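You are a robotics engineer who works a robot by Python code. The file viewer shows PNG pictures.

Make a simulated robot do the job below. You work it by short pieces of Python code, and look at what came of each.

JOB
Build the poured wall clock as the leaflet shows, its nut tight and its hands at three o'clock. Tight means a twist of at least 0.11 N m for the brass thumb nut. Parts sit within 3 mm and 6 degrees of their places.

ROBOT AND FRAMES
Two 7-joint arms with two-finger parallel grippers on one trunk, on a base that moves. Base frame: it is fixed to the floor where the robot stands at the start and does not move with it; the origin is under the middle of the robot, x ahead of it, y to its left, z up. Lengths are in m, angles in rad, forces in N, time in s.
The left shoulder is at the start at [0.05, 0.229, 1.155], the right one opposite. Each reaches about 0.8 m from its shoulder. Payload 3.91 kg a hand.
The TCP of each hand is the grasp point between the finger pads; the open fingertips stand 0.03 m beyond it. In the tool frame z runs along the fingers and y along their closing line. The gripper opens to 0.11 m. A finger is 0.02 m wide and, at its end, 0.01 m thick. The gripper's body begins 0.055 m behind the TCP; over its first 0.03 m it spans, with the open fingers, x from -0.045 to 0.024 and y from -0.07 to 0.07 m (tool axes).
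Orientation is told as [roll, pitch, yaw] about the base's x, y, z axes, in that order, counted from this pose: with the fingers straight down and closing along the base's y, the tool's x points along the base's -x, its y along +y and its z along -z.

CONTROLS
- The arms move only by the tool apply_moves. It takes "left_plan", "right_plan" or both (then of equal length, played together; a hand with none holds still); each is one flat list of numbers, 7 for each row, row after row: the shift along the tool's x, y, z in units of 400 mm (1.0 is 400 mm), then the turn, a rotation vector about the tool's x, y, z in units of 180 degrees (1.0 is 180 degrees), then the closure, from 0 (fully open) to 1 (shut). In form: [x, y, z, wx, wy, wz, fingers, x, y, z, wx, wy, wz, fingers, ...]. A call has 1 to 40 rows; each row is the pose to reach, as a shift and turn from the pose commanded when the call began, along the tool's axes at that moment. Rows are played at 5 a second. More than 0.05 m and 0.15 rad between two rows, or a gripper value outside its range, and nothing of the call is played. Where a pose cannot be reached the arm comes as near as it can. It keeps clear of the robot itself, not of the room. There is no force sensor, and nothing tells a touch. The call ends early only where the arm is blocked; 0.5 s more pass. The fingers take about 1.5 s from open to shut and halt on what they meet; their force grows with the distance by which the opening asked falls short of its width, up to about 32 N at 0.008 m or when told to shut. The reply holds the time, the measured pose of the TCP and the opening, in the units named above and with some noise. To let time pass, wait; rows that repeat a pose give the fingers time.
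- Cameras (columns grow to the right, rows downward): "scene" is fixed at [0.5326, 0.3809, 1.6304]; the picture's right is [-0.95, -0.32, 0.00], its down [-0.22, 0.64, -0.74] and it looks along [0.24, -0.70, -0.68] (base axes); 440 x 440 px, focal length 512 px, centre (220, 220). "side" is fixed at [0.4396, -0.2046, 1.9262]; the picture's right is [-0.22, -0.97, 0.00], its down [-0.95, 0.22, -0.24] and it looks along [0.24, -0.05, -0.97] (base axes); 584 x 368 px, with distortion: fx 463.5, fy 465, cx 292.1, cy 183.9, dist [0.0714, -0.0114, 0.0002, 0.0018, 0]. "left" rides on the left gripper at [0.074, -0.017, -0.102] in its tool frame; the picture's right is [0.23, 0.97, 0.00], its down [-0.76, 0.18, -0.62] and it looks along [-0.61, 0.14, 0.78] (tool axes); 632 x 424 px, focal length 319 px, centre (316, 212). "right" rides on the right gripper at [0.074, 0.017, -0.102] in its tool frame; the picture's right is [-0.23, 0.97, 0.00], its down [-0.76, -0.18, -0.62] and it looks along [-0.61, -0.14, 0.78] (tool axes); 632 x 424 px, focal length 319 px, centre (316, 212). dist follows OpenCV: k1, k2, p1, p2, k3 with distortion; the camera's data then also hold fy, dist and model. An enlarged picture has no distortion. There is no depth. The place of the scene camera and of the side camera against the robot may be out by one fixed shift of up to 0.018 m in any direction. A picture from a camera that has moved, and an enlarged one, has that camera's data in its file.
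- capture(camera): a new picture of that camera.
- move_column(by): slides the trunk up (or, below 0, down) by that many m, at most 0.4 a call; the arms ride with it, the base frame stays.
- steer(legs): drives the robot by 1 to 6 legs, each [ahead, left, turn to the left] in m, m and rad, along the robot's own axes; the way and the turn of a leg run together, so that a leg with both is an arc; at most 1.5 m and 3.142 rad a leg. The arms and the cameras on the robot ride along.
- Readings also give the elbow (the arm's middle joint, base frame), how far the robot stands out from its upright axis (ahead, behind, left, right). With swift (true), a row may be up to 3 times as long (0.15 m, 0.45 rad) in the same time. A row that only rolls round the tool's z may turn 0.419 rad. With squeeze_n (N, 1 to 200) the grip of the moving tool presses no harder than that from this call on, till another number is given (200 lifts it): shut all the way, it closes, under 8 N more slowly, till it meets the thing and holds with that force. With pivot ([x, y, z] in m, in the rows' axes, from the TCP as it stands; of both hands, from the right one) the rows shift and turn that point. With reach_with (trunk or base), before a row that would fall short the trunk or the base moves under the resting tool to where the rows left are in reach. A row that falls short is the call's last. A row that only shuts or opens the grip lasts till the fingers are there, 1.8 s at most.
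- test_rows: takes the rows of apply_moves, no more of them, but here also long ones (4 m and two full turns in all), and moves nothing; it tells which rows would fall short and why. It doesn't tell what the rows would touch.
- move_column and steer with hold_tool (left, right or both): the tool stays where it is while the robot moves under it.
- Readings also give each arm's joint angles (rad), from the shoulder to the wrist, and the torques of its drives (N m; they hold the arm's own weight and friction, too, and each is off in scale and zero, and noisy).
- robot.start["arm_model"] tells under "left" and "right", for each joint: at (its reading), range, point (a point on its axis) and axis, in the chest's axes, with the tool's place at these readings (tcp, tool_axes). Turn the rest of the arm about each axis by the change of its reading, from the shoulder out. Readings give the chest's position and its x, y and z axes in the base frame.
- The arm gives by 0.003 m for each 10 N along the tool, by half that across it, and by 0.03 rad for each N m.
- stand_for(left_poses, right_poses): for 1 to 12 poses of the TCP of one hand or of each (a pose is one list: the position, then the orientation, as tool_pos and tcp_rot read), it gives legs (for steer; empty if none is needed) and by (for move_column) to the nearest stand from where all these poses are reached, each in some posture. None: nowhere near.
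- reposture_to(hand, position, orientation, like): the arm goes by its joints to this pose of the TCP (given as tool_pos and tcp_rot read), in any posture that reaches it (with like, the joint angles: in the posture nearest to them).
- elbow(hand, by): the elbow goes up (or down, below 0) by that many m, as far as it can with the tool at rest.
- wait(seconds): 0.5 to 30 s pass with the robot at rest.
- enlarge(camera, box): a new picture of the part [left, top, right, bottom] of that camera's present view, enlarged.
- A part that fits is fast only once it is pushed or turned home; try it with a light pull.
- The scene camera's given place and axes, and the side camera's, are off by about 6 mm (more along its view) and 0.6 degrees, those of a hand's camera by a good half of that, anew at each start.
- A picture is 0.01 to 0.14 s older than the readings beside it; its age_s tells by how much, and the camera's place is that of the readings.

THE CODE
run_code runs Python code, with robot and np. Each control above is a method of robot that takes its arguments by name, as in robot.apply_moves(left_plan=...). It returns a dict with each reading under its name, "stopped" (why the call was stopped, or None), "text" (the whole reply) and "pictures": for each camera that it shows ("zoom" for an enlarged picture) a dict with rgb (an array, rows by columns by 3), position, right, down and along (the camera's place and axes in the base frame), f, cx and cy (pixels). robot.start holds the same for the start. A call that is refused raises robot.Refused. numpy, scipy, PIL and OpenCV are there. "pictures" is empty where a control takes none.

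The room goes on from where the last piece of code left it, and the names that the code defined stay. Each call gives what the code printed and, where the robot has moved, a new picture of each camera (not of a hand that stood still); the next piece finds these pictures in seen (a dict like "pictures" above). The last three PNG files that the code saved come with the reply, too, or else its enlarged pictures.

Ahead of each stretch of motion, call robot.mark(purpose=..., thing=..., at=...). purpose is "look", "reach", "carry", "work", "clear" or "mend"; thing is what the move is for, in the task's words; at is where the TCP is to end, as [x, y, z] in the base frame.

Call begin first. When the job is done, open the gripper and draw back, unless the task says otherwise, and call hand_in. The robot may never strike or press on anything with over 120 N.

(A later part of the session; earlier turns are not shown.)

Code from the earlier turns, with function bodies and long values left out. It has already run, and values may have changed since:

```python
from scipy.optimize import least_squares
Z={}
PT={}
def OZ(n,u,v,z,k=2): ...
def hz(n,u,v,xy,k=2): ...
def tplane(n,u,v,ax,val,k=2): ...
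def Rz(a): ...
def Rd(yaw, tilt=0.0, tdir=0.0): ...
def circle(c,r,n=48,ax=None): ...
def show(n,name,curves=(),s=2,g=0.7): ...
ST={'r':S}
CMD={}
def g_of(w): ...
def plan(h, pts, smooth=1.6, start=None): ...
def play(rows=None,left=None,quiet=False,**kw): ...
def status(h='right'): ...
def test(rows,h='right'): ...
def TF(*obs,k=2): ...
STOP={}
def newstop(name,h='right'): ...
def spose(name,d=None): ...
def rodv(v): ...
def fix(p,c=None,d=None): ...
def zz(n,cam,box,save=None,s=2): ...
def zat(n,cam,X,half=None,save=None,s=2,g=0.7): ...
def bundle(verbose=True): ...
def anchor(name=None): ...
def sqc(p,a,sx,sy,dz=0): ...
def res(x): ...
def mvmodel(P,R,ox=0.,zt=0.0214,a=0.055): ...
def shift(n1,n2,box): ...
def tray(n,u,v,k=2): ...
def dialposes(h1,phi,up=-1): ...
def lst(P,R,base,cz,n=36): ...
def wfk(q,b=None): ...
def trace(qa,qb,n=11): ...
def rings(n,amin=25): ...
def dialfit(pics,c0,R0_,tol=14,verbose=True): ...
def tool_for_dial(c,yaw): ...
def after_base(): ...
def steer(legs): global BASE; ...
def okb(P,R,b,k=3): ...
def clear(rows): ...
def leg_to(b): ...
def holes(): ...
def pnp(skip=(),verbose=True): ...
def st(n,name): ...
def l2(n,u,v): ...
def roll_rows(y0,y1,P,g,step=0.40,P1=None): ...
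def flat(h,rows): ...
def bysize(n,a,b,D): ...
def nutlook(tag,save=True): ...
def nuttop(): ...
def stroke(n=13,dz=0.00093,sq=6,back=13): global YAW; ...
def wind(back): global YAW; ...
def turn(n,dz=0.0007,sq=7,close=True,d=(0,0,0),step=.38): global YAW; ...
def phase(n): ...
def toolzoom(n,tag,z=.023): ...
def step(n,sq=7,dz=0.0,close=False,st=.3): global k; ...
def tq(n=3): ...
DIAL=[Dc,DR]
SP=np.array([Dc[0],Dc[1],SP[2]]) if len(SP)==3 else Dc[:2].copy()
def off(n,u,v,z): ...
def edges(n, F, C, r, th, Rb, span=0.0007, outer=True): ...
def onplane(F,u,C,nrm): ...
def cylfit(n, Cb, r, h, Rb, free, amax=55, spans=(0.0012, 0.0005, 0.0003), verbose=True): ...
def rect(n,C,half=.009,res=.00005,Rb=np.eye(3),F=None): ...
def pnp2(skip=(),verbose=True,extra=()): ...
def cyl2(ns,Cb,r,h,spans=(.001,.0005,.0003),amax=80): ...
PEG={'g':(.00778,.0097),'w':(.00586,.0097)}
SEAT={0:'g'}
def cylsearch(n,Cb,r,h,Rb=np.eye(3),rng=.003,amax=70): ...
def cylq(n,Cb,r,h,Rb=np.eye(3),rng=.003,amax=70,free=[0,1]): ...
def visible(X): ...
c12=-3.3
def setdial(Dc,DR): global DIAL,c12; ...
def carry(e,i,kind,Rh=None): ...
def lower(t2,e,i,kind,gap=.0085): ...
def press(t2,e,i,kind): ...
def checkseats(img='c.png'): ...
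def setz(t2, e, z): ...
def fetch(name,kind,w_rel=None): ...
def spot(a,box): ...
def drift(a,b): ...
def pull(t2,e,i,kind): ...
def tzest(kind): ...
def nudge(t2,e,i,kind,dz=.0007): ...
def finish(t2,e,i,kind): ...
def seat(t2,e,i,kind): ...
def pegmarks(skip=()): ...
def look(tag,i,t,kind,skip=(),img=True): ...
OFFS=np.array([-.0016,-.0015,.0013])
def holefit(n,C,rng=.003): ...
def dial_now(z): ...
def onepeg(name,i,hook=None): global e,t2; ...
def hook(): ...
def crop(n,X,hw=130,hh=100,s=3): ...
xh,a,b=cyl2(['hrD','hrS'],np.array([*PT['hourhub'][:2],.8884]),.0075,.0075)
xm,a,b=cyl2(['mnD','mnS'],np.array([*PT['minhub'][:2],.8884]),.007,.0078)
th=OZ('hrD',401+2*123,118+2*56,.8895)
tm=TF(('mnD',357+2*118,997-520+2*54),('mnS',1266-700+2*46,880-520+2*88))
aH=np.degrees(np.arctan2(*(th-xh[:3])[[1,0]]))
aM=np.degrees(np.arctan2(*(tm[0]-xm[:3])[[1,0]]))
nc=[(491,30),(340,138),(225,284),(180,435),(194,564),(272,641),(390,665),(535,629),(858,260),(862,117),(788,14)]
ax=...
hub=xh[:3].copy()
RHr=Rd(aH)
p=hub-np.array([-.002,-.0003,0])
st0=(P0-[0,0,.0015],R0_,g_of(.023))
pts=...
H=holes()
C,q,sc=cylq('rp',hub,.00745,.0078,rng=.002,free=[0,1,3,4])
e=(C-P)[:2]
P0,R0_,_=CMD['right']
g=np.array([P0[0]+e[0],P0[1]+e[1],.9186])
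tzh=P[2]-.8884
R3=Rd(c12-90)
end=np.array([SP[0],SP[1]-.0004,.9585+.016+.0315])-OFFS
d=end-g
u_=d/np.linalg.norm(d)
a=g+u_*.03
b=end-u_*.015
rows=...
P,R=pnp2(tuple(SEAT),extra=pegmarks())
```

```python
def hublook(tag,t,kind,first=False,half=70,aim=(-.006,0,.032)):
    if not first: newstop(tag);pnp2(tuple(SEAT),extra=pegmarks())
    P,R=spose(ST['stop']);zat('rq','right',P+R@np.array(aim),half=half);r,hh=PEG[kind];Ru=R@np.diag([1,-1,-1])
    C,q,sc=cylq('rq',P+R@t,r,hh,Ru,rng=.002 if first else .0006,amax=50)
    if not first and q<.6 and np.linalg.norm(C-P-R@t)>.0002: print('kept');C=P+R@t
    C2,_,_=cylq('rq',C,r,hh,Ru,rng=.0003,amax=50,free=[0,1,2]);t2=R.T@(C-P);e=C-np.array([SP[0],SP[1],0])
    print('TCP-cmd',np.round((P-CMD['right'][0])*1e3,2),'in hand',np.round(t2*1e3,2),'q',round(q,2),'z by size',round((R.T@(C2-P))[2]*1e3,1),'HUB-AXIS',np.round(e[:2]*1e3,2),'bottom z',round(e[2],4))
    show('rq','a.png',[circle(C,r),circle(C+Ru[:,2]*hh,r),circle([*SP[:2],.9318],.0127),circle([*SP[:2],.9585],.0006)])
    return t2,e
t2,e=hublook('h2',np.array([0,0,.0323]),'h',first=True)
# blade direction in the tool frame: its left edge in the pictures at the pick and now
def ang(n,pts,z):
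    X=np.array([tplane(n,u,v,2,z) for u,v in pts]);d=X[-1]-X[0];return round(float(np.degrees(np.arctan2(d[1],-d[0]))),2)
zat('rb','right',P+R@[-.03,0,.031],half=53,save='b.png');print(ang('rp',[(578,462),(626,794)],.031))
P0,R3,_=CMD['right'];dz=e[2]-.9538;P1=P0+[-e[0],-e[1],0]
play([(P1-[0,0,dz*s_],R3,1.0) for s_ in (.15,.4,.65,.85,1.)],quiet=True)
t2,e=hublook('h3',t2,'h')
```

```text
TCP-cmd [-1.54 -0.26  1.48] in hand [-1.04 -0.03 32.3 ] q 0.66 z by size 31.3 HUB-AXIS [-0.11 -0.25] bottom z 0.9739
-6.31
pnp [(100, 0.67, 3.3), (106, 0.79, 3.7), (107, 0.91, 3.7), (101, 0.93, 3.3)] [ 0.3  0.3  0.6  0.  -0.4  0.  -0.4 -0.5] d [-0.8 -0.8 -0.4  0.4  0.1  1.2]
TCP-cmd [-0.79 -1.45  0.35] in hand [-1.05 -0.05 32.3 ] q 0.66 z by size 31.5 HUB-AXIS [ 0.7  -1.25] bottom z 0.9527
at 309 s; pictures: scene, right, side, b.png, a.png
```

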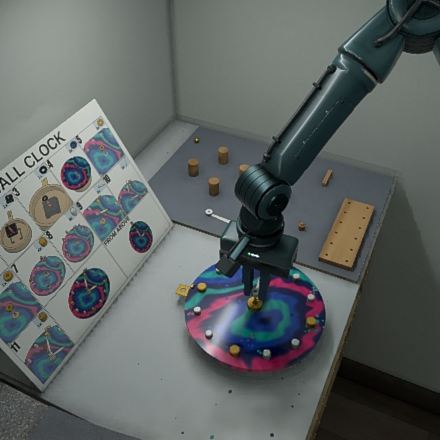

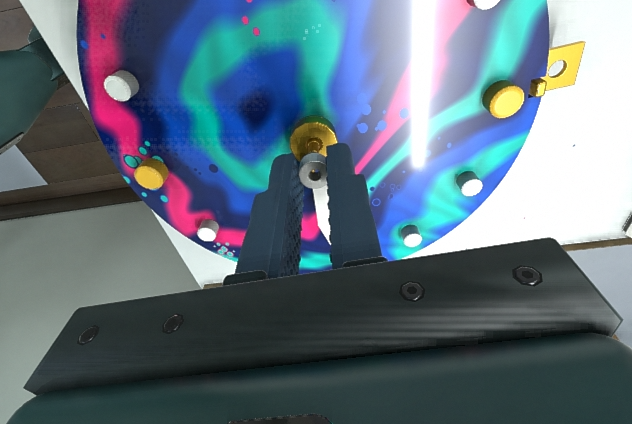

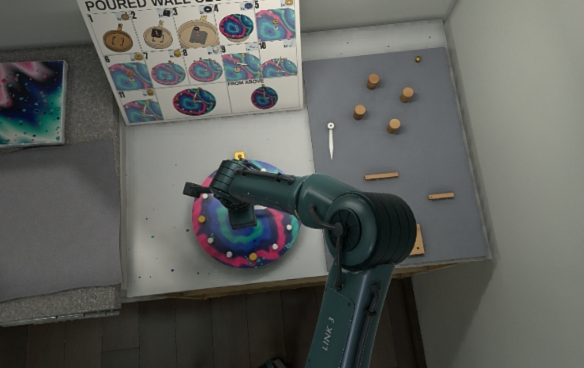

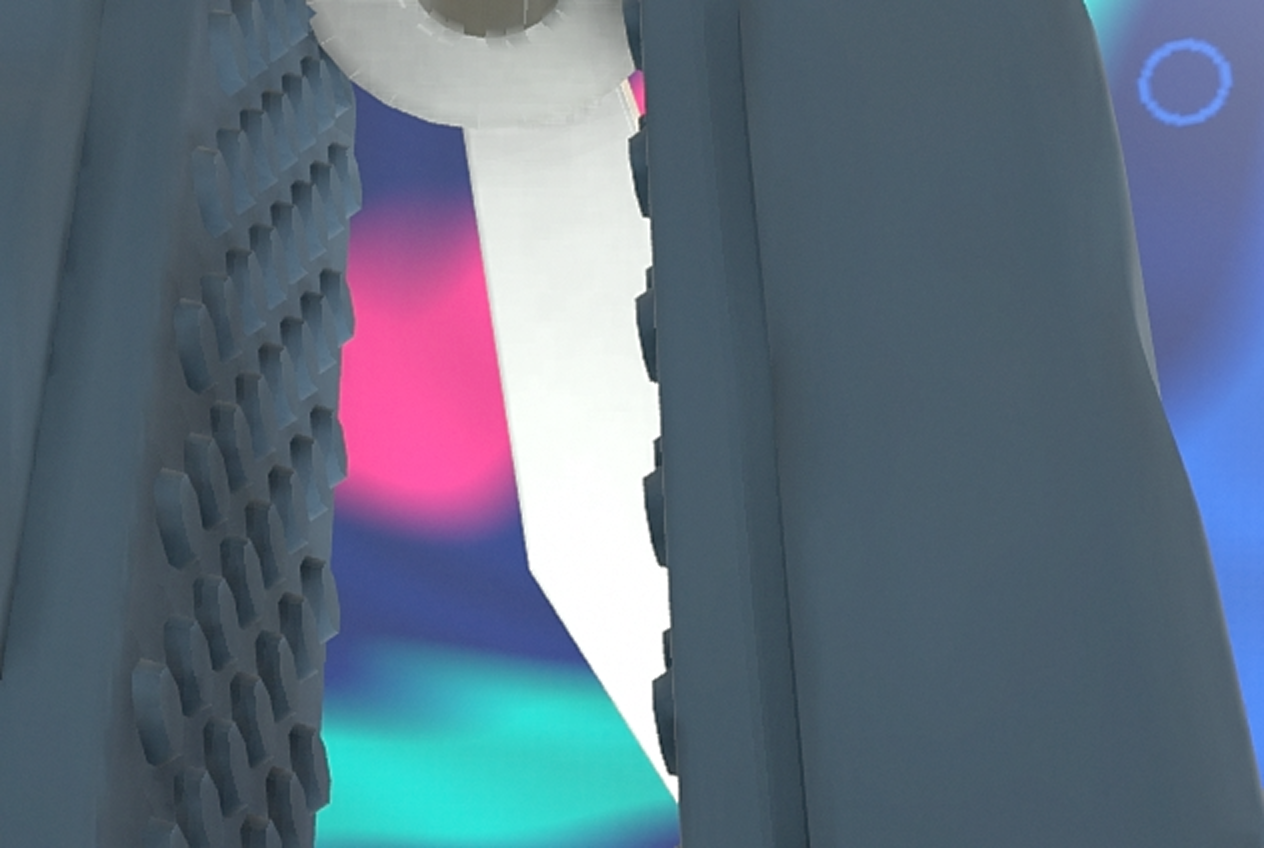

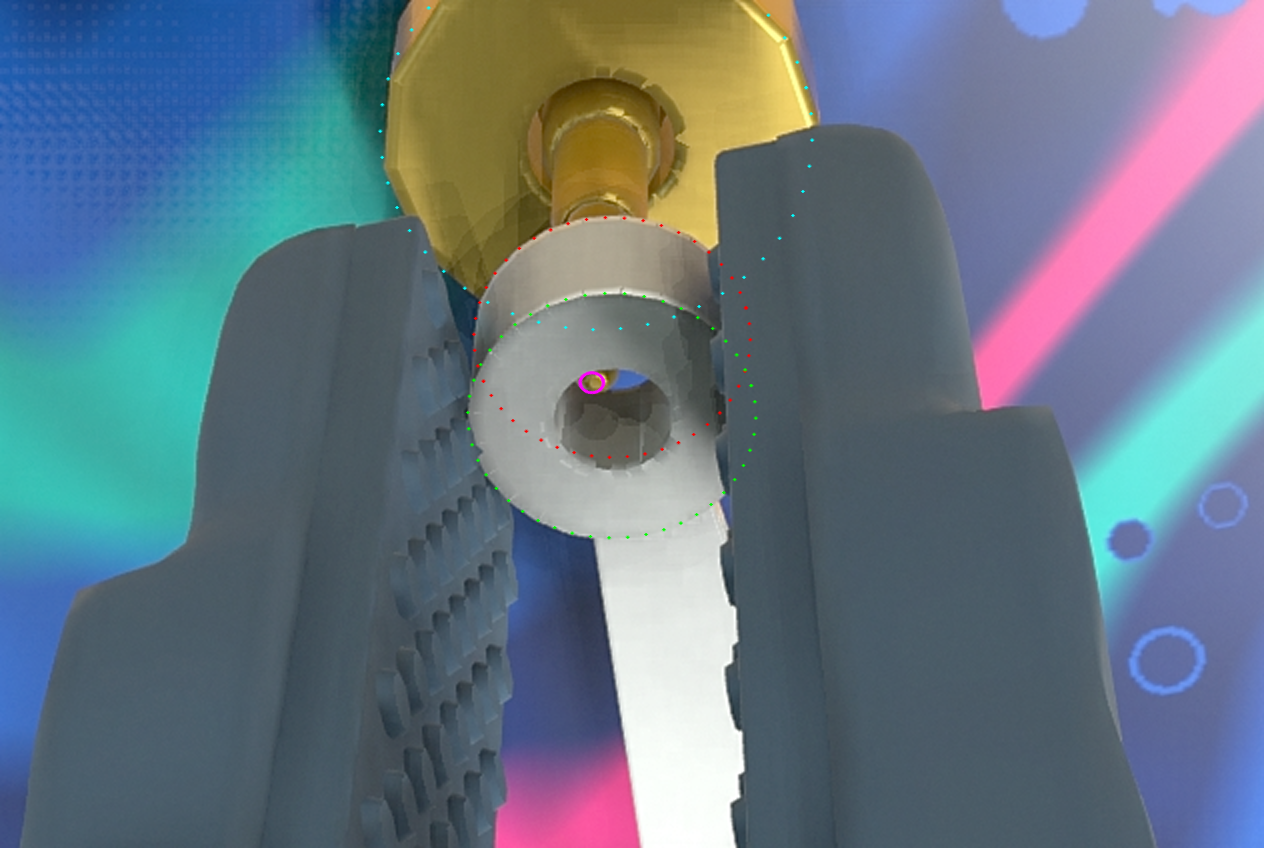

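```python
cs=[OZ('hrD',u+2*123,v+2*56,.8896)-xh[:3] for u,v in ((329,221),(390,249))];ca=[np.degrees(np.arctan2(c[1],c[0]))-aH for c in cs];print(np.round(ca,2),[round(np.hypot(*c[:2]),4) for c in cs]);half=(ca[0]-ca[1])/2
X=tplane('rb',529,569,2,.0311);Pn,Rn=spose(ST['stop']);v=Rn@(X-t2);hd=np.degrees(np.arctan2(v[1],v[0]))+half;print('corner r',np.hypot(*v[:2]),'blade heading',hd,'want',c12-90)
dy=float(np.clip(c12-90-hd,-4,4))
P0,R3,_=CMD['right'];R4=Rz(np.radians(dy))@R3;dz=e[2]-.9448;P1=P0+[-e[0],-e[1],0]
play([(P1-[0,0,z_],R4,1.0) for z_ in (.0003,dz*.35,dz*.7,dz)],quiet=True)
t2,e=hublook('h4',t2,'h');status()
```

```text
[ 9.31 -9.42] [np.float64(0.0367), np.float64(0.0363)]
corner r 0.03667478195607165 blade heading -93.66770243116389 want -92.95005250872684
pnp [(100, 0.59, 3.3), (106, 0.8, 3.7), (107, 0.94, 3.7), (101, 0.96, 3.3)] [ 0.4  0.6  0.6 -0.1 -0.5  0.2 -0.4 -1. ] d [-0.2 -0.7 -0.2  0.8  0.1  2.3]
TCP-cmd [-2.06 -1.5   1.74] in hand [-1.05 -0.04 32.3 ] q 0.65 z by size 31.3 HUB-AXIS [-1.11 -0.01] bottom z 0.9462
t 310.1 P [ 0.6464 -0.1459  0.9786] err mm [-2.1 -1.2  1.9] rot err [-0.004 -0.001 -0.005] w 0.0139 
  q [-0.895, 2.361, 0.269, 1.801, 1.993, -0.768, 2.539] elbow [ 0.5031 -0.3035  1.3778] wall 0.362 cz 1.2542 
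  tq [10.14, 5.45, 2.99, -1.81, 0.12, 0.08, 0.08]
at 310 s; pictures: scene, right, side, a.png
```

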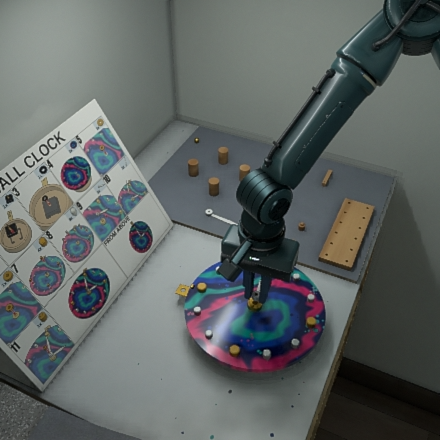

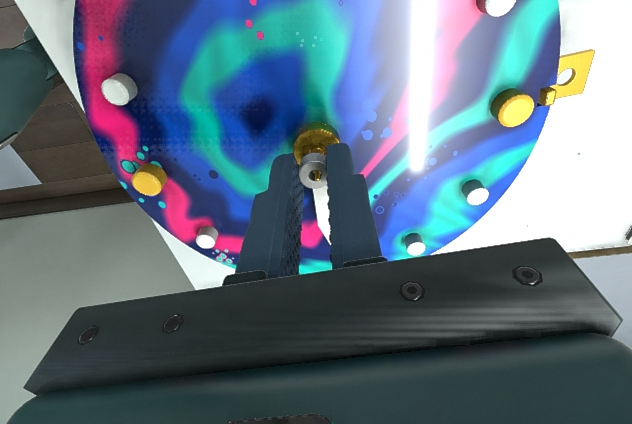

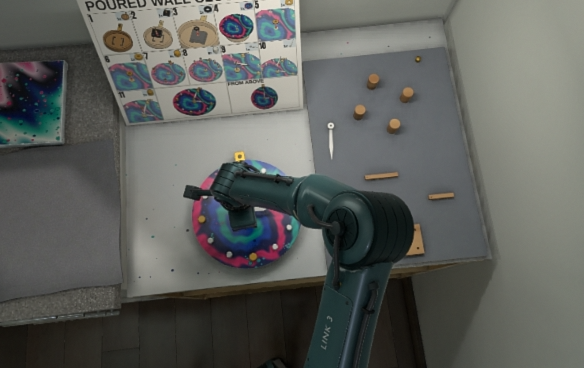

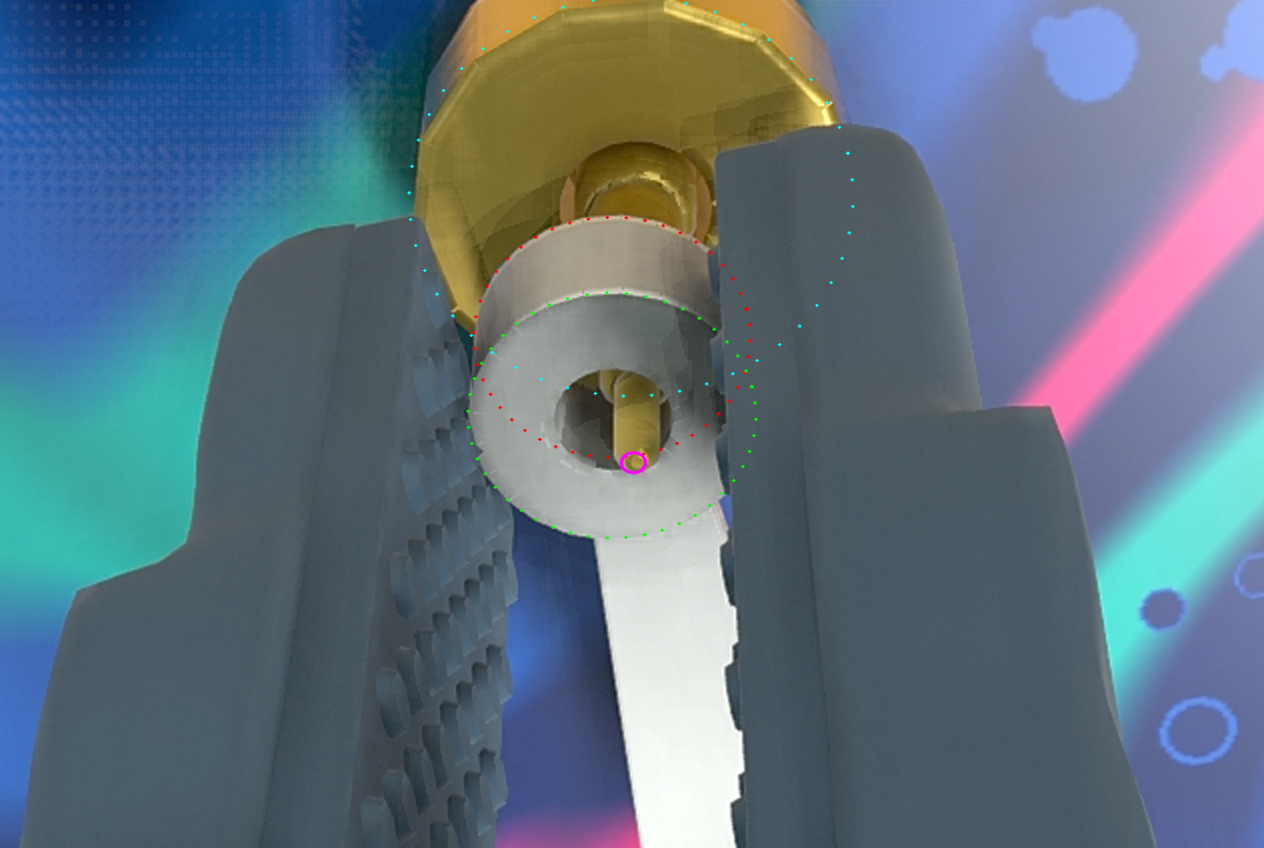

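```python
robot.mark(purpose='work',thing='hour hand',at=[float(SP[0]),float(SP[1]),0.965])
P0,R4,_=CMD['right'];P1=P0+[-e[0]*.85,-e[1],0]
play([(P1-[0,0,z_],R4,1.0) for z_ in (.001,.003,.005,.007)],quiet=True)
t2,e=hublook('h5',t2,'h');status()
```

```text
pnp [(100, 0.59, 3.3), (106, 0.78, 3.7), (107, 0.87, 3.7), (101, 0.94, 3.4), (105, 0.7, 3.5)] [ 0.7  0.7  0.3 -0.  -0.7  0.3 -0.7 -0.8  0.4 -0.5] d [-0.4 -0.5 -0.1  2.2 -0.2  1.3]
TCP-cmd [-1.92 -1.12  1.7 ] in hand [-1.04 -0.02 32.3 ] q 0.68 z by size 31.3 HUB-AXIS [-0.01  0.35] bottom z 0.9392
t 311.3 P [ 0.6468 -0.1454  0.9711] err mm [-2.6 -0.7  1.4] rot err [-0.006 -0.001 -0.005] w 0.0139 
  q [-0.922, 2.367, 0.274, 1.789, 1.99, -0.754, 2.541] elbow [ 0.5055 -0.3011  1.3753] wall 0.365 cz 1.2542 
  tq [10.88, 4.63, 3.15, -1.35, 0.19, 0.28, 0.0]
at 311 s; pictures: scene, right, side, a.png
```

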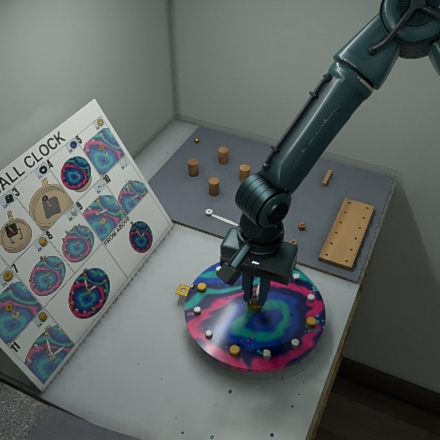

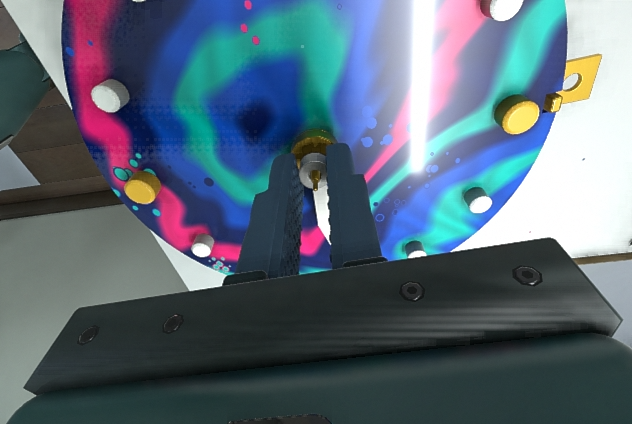

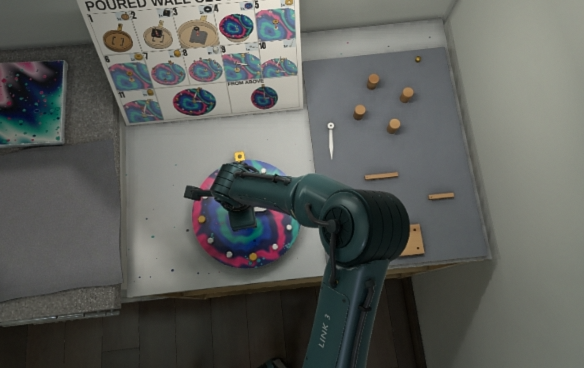

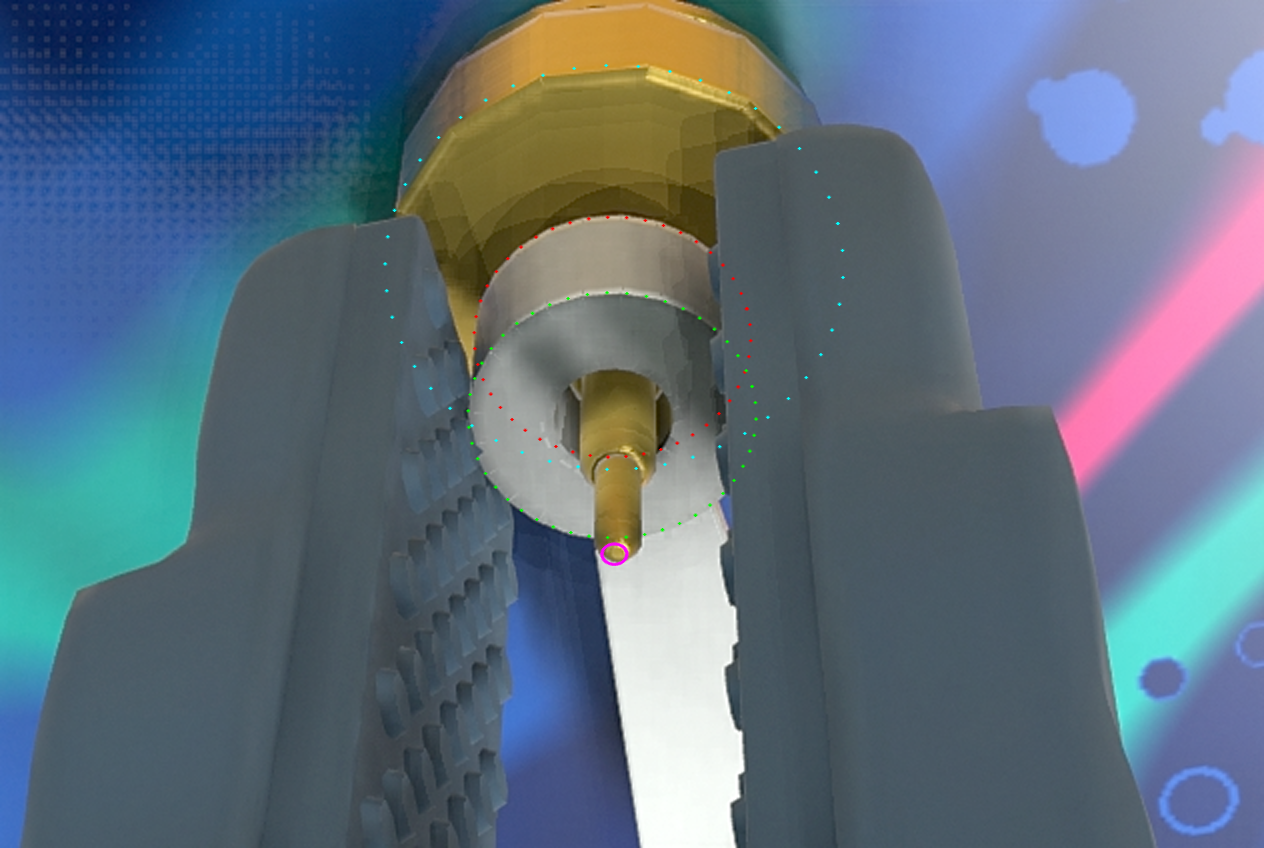

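```python
P0,R4,_=CMD['right']
play([(P0-[0,0,z_],R4,1.0) for z_ in (.002,.004,.006,.0075)],quiet=True)
t2,e=hublook('h6',t2,'h');status();zat('sq','scene',[SP[0],SP[1],.94],half=37,save='b.png')
```

```text
pnp [(100, 0.65, 3.3), (106, 0.81, 3.7), (107, 0.9, 3.7), (101, 0.83, 3.4), (105, 0.69, 3.4)] [ 0.4  0.6  0.5  0.2 -0.7  0.  -0.5 -0.8  0.3 -0.3] d [-0.6 -0.7 -0.3  1.4  0.   2.2]
TCP-cmd [-1.82 -1.67  3.73] in hand [-1.04  0.02 32.3 ] q 0.72 z by size 31.4 HUB-AXIS [ 0.11 -0.23] bottom z 0.9337
t 312.3 P [ 0.6471 -0.146   0.9661] err mm [-2.3 -1.3  3.9] rot err [-0.007  0.    -0.006] w 0.0139 
  q [-0.942, 2.37, 0.278, 1.778, 1.988, -0.745, 2.539] elbow [ 0.5084 -0.3002  1.3731] wall 0.366 cz 1.2545 
  tq [9.2, 5.04, 2.9, -1.71, 0.04, 0.75, 0.07]
at 312 s; pictures: scene, right, side, a.png, b.png
```

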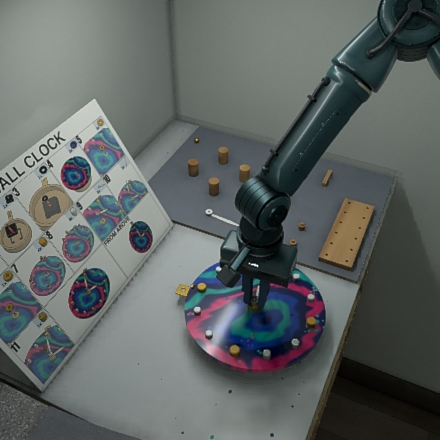

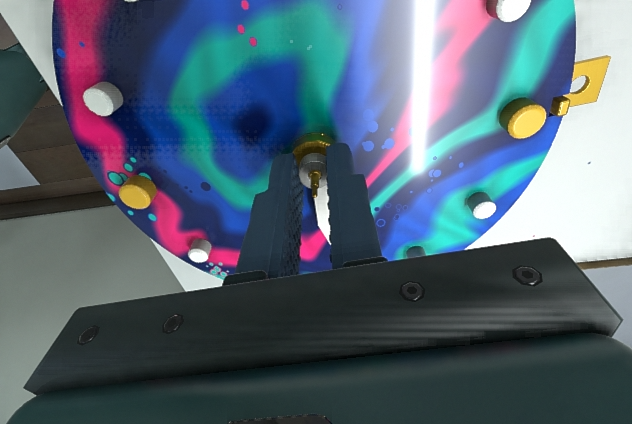

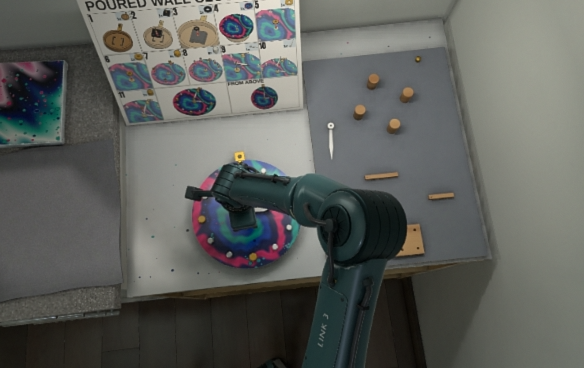

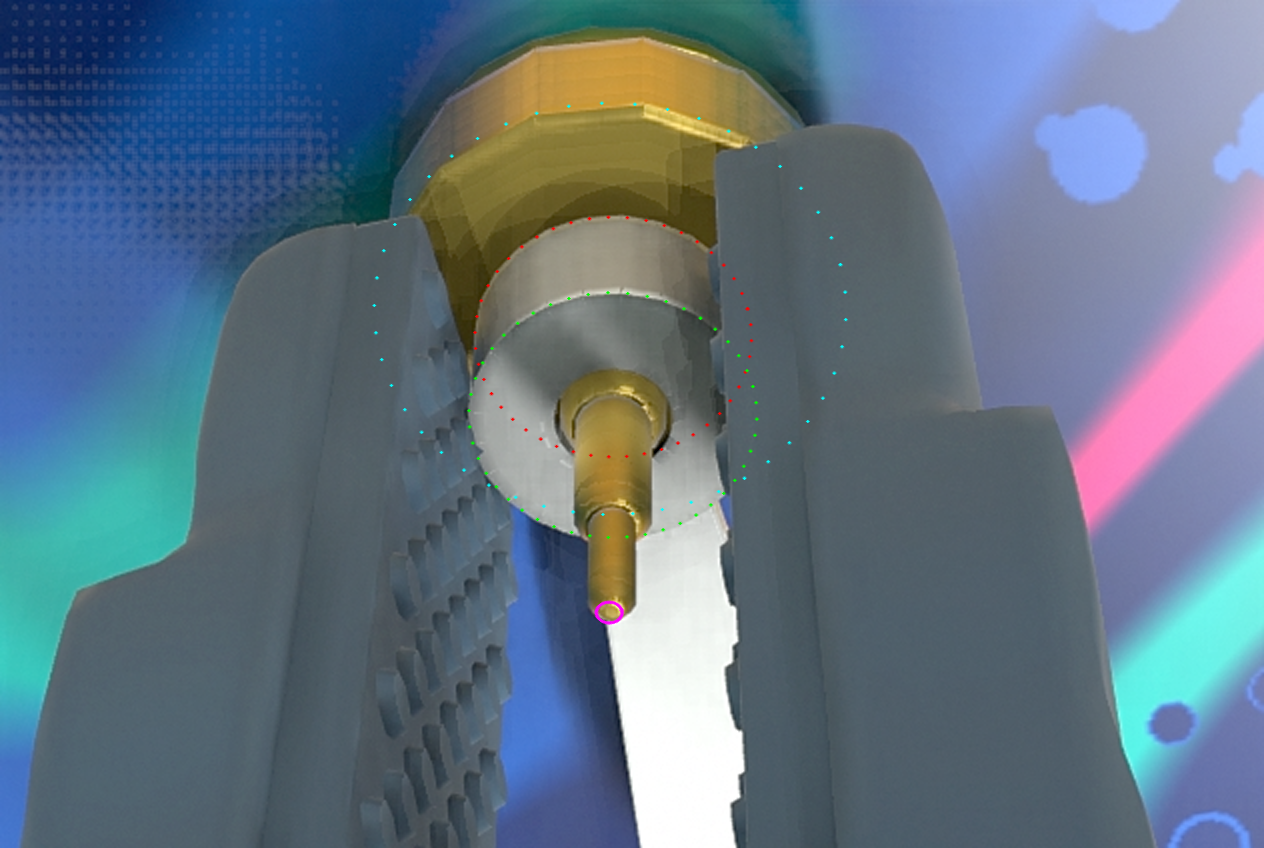

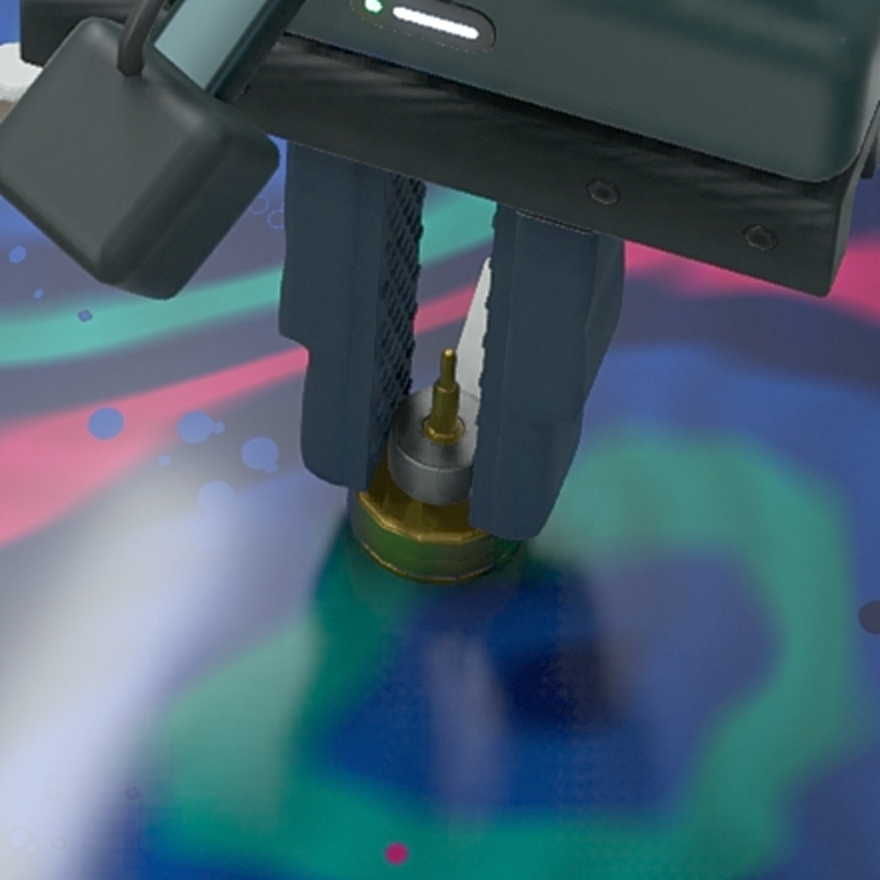

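```python
P0,R4,_=CMD['right']
play([(P0-[0,0,z_],R4,1.0) for z_ in (.0015,.003)],quiet=True)
t2,e=hublook('h7',t2,'h');status()
```

```text
pnp [(100, 0.72, 3.3), (106, 0.69, 3.7), (107, 0.88, 3.7), (101, 0.87, 3.4), (105, 0.69, 3.4)] [ 0.2  0.9  0.4 -0.  -0.9  0.1 -0.2 -1.   0.5 -0.3] d [-0.6 -0.7 -0.3  1.5 -0.   2. ]
TCP-cmd [-1.85 -1.67  6.71] in hand [-1.03  0.06 32.3 ] q 0.71 z by size 31.3 HUB-AXIS [ 0.17 -0.24] bottom z 0.9337
t 313.0 P [ 0.6471 -0.1459  0.966 ] err mm [-2.3 -1.2  6.8] rot err [-0.007 -0.002 -0.006] w 0.0139 
  q [-0.946, 2.372, 0.279, 1.775, 1.988, -0.745, 2.541] elbow [ 0.509  -0.302   1.3696] wall 0.364 cz 1.2554 
  tq [6.44, 4.59, 2.07, -1.02, 0.14, 1.12, 0.05]
at 313 s; pictures: scene, side, a.png
```

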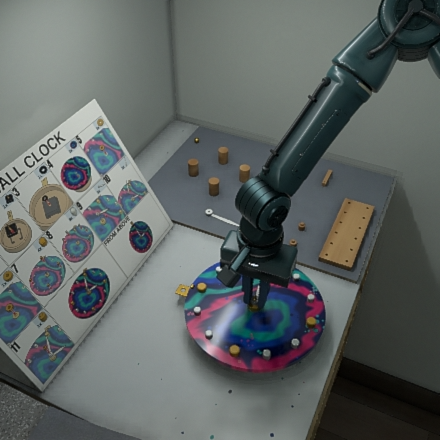

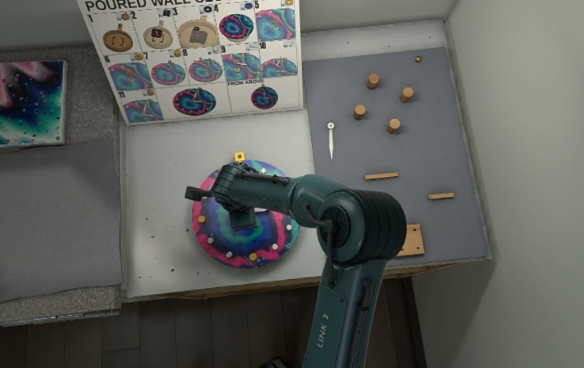

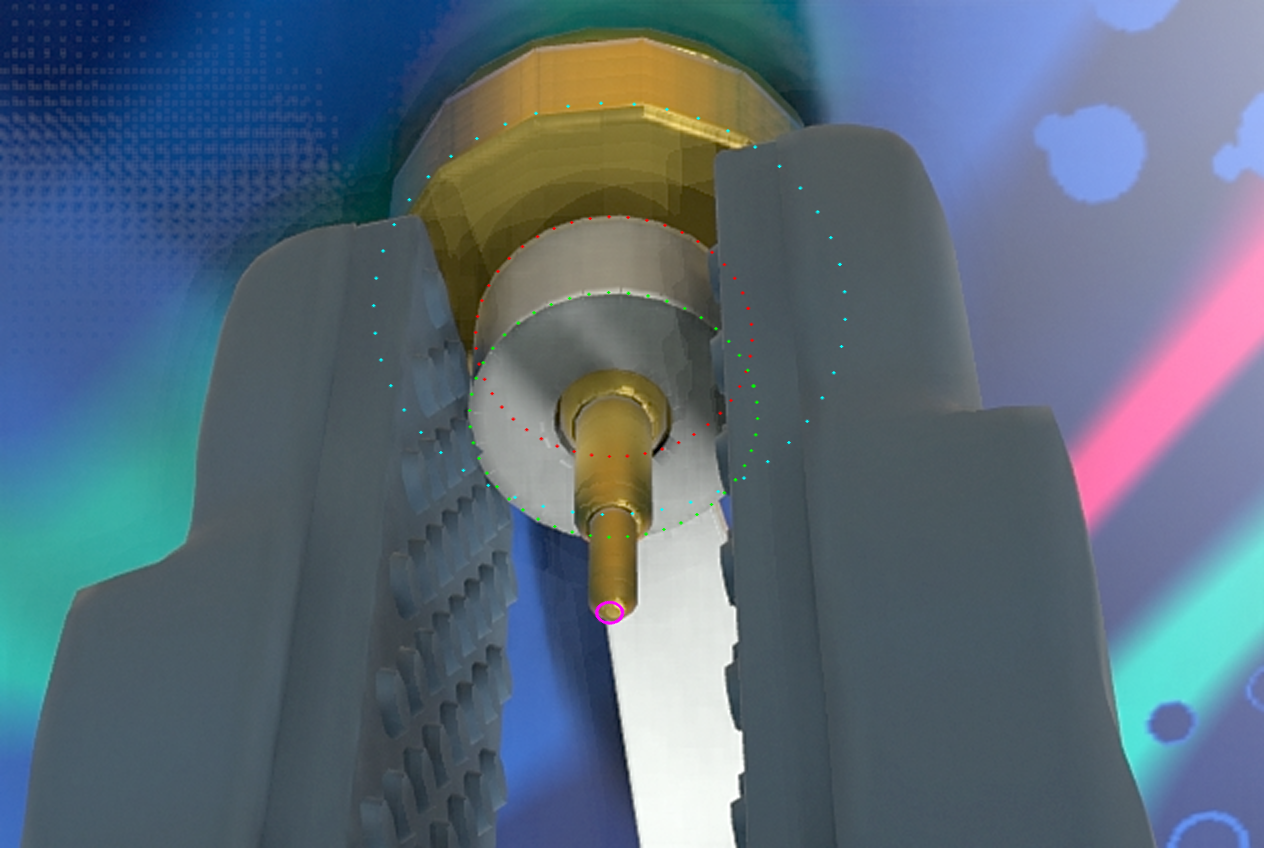

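```python
P0,R4,_=CMD['right'];a0=Z['rq']['rgb'].copy()
play([(P0+[0,0,z_],R4,1.0) for z_ in (.003,.006,.0076)],quiet=True)
t2,e=hublook('h8',t2,'h');status()
```

```text
pnp [(100, 0.68, 3.3), (106, 0.74, 3.6), (107, 0.91, 3.7), (101, 0.89, 3.3), (105, 0.7, 3.4)] [ 0.2  0.7  0.4  0.  -0.9  0.1 -0.3 -0.6  0.8 -0.3] d [-0.6 -0.7 -0.3  1.5 -0.1  1.9]
TCP-cmd [-1.75 -1.76 -0.88] in hand [-1.04  0.01 32.3 ] q 0.81 z by size 31.3 HUB-AXIS [ 0.17 -0.26] bottom z 0.9337
t 313.8 P [ 0.6472 -0.146   0.9661] err mm [-2.2 -1.3 -0.7] rot err [-0.005  0.    -0.006] w 0.0139 
  q [-0.937, 2.368, 0.276, 1.784, 1.986, -0.744, 2.541] elbow [ 0.5044 -0.2999  1.3737] wall 0.366 cz 1.2534 
  tq [11.77, 4.47, 3.78, -2.45, 0.1, 0.13, 0.02]
at 314 s; pictures: scene, side, a.png
```

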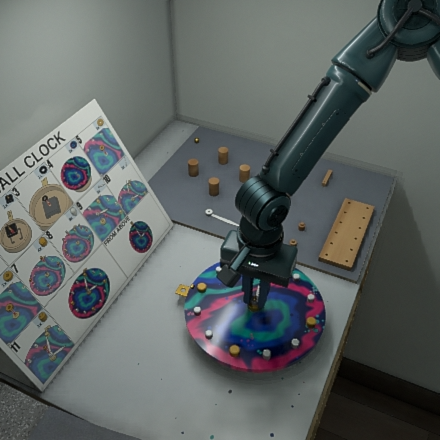

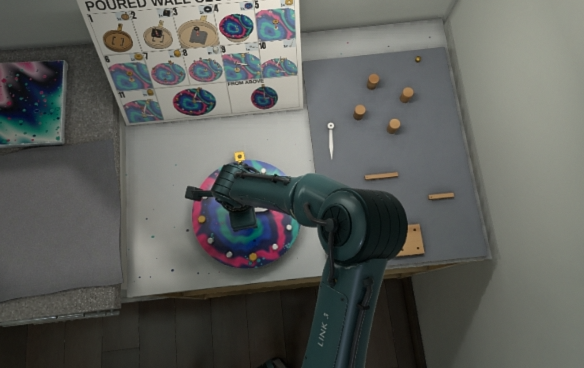

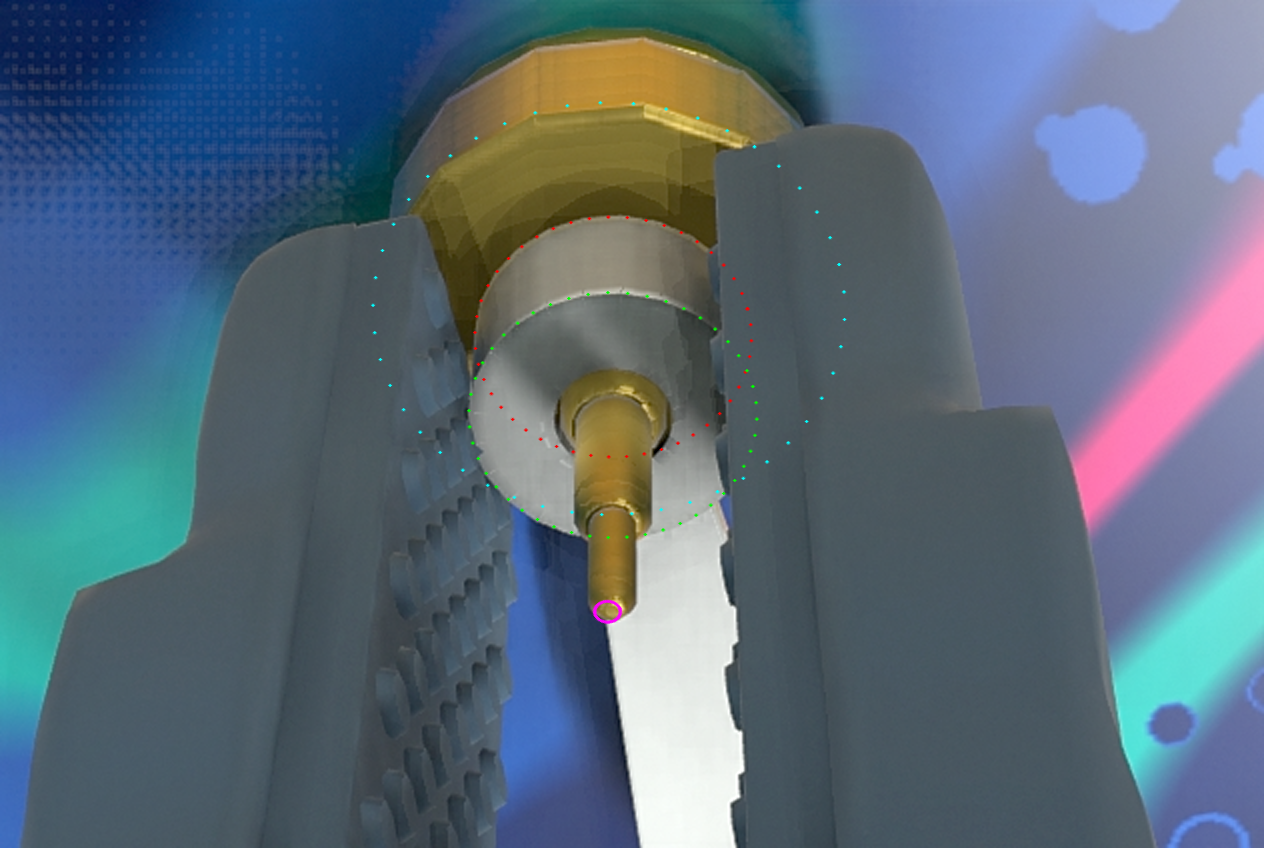

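```python
P0,R4,_=CMD['right'];zat('k0','scene',holes()[9],half=37)
play([(P0+[0,0,.0013],R4,1.0)],quiet=True)
t2,e=hublook('h9',t2,'h');status();zat('k1','scene',holes()[9],half=37);print(shift('k0','k1',(380,360,500,480)))
```

```text
pnp [(100, 0.65, 3.3), (106, 0.79, 3.6), (107, 0.91, 3.7), (101, 0.96, 3.3), (105, 0.7, 3.4)] [ 0.3  0.4  0.6 -0.1 -0.8  0.3 -0.4 -0.3  0.3 -0.5] d [-0.3 -0.2 -0.3  1.1 -0.4  0.8]
TCP-cmd [-1.31 -1.69  0.34] in hand [-1.06 -0.02 32.3 ] q 0.74 z by size 31.3 HUB-AXIS [ 0.6  -0.14] bottom z 0.9362
t 314.5 P [ 0.6482 -0.146   0.9693] err mm [-1.2 -1.3  1.2] rot err [-0.001  0.    -0.004] w 0.0139 
  q [-0.93, 2.365, 0.276, 1.785, 1.986, -0.747, 2.541] elbow [ 0.5076 -0.3018  1.3744] wall 0.364 cz 1.2536 
  tq [11.12, 4.36, 2.9, -1.69, 0.21, -0.07, 0.01]
(array([-0.0321,  0.0971]), np.float32(0.99897593))
at 314 s; pictures: scene, side, a.png
```

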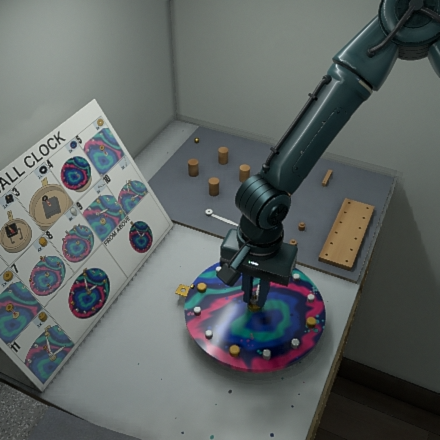

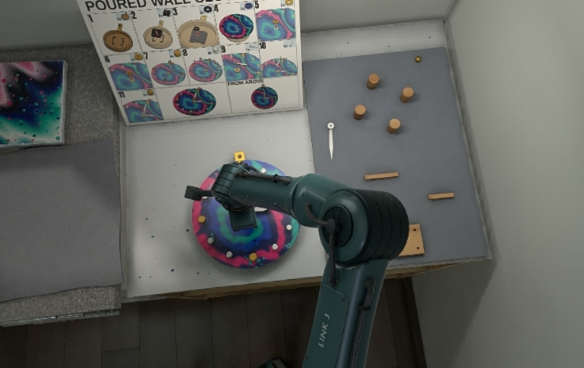

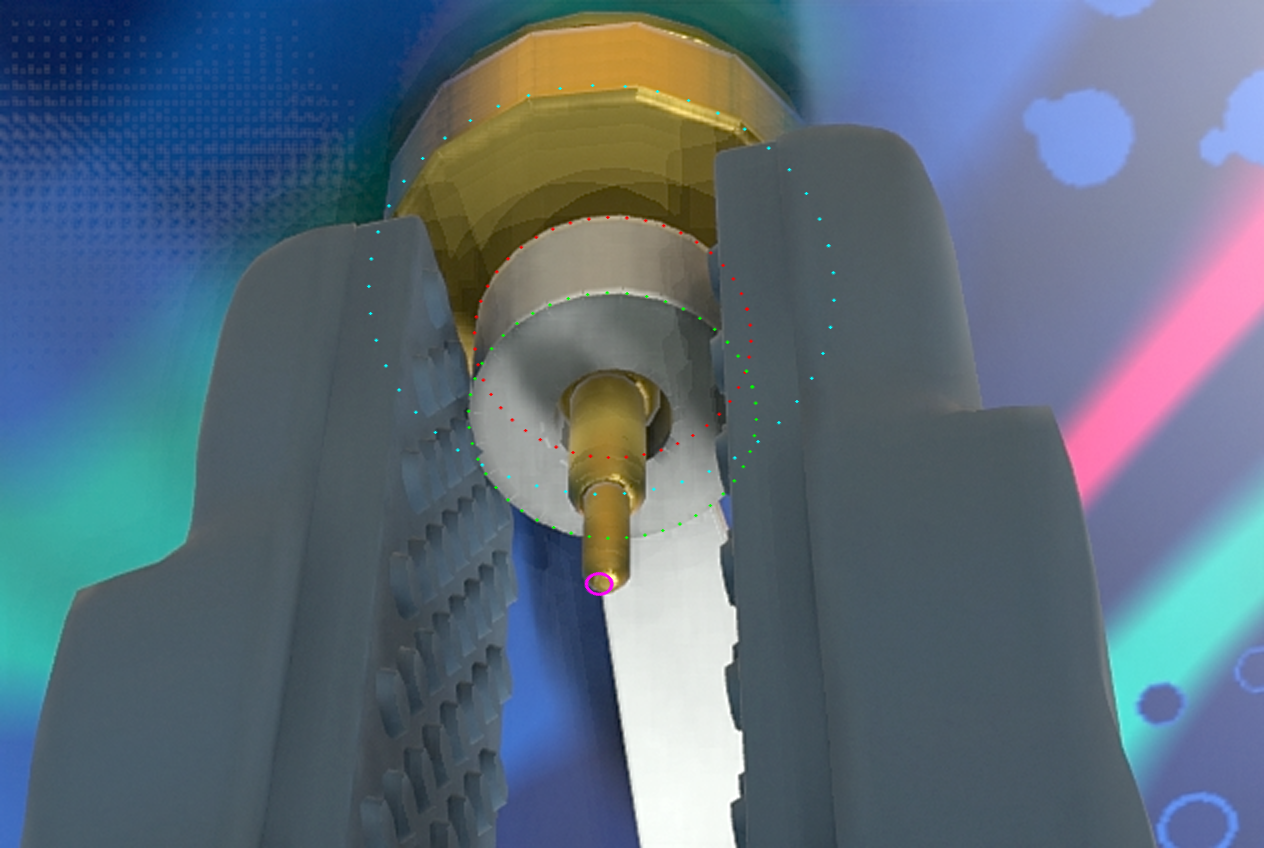

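```python
robot.mark(purpose='mend',thing='hour hand',at=[float(SP[0]),float(SP[1]),0.965])
P0,R4,_=CMD['right'];P1=P0+[-.0002,-.0001,0]
play([(P1+[0,0,z_],R4,1.0) for z_ in (.003,.007,.011,.012,.009,.005)],quiet=True)
t2,e=hublook('h10',t2,'h');status()
```

```text
pnp [(100, 0.81, 3.3), (106, 0.76, 3.7), (107, 0.81, 3.7), (101, 0.95, 3.3), (105, 0.61, 3.4)] [ 0.6  0.6  0.   0.2 -0.5  0.1 -0.5 -0.6  0.5 -0.3] d [ 0.3 -0.4  0.4  1.  -0.   0.6]
TCP-cmd [-1.18 -1.57  0.13] in hand [-1.05 -0.02 32.3 ] q 0.71 z by size 31.3 HUB-AXIS [ 0.53 -0.14] bottom z 0.941
t 316.1 P [ 0.6473 -0.1455  0.9729] err mm [-1.9 -0.7 -0.2] rot err [-0.001  0.    -0.004] w 0.0139 
  q [-0.916, 2.363, 0.276, 1.789, 1.991, -0.761, 2.538] elbow [ 0.5049 -0.3036  1.3733] wall 0.362 cz 1.2536 
  tq [10.54, 5.23, 3.09, -1.83, 0.15, 0.08, 0.02]
at 316 s; pictures: scene, right, side, a.png
```

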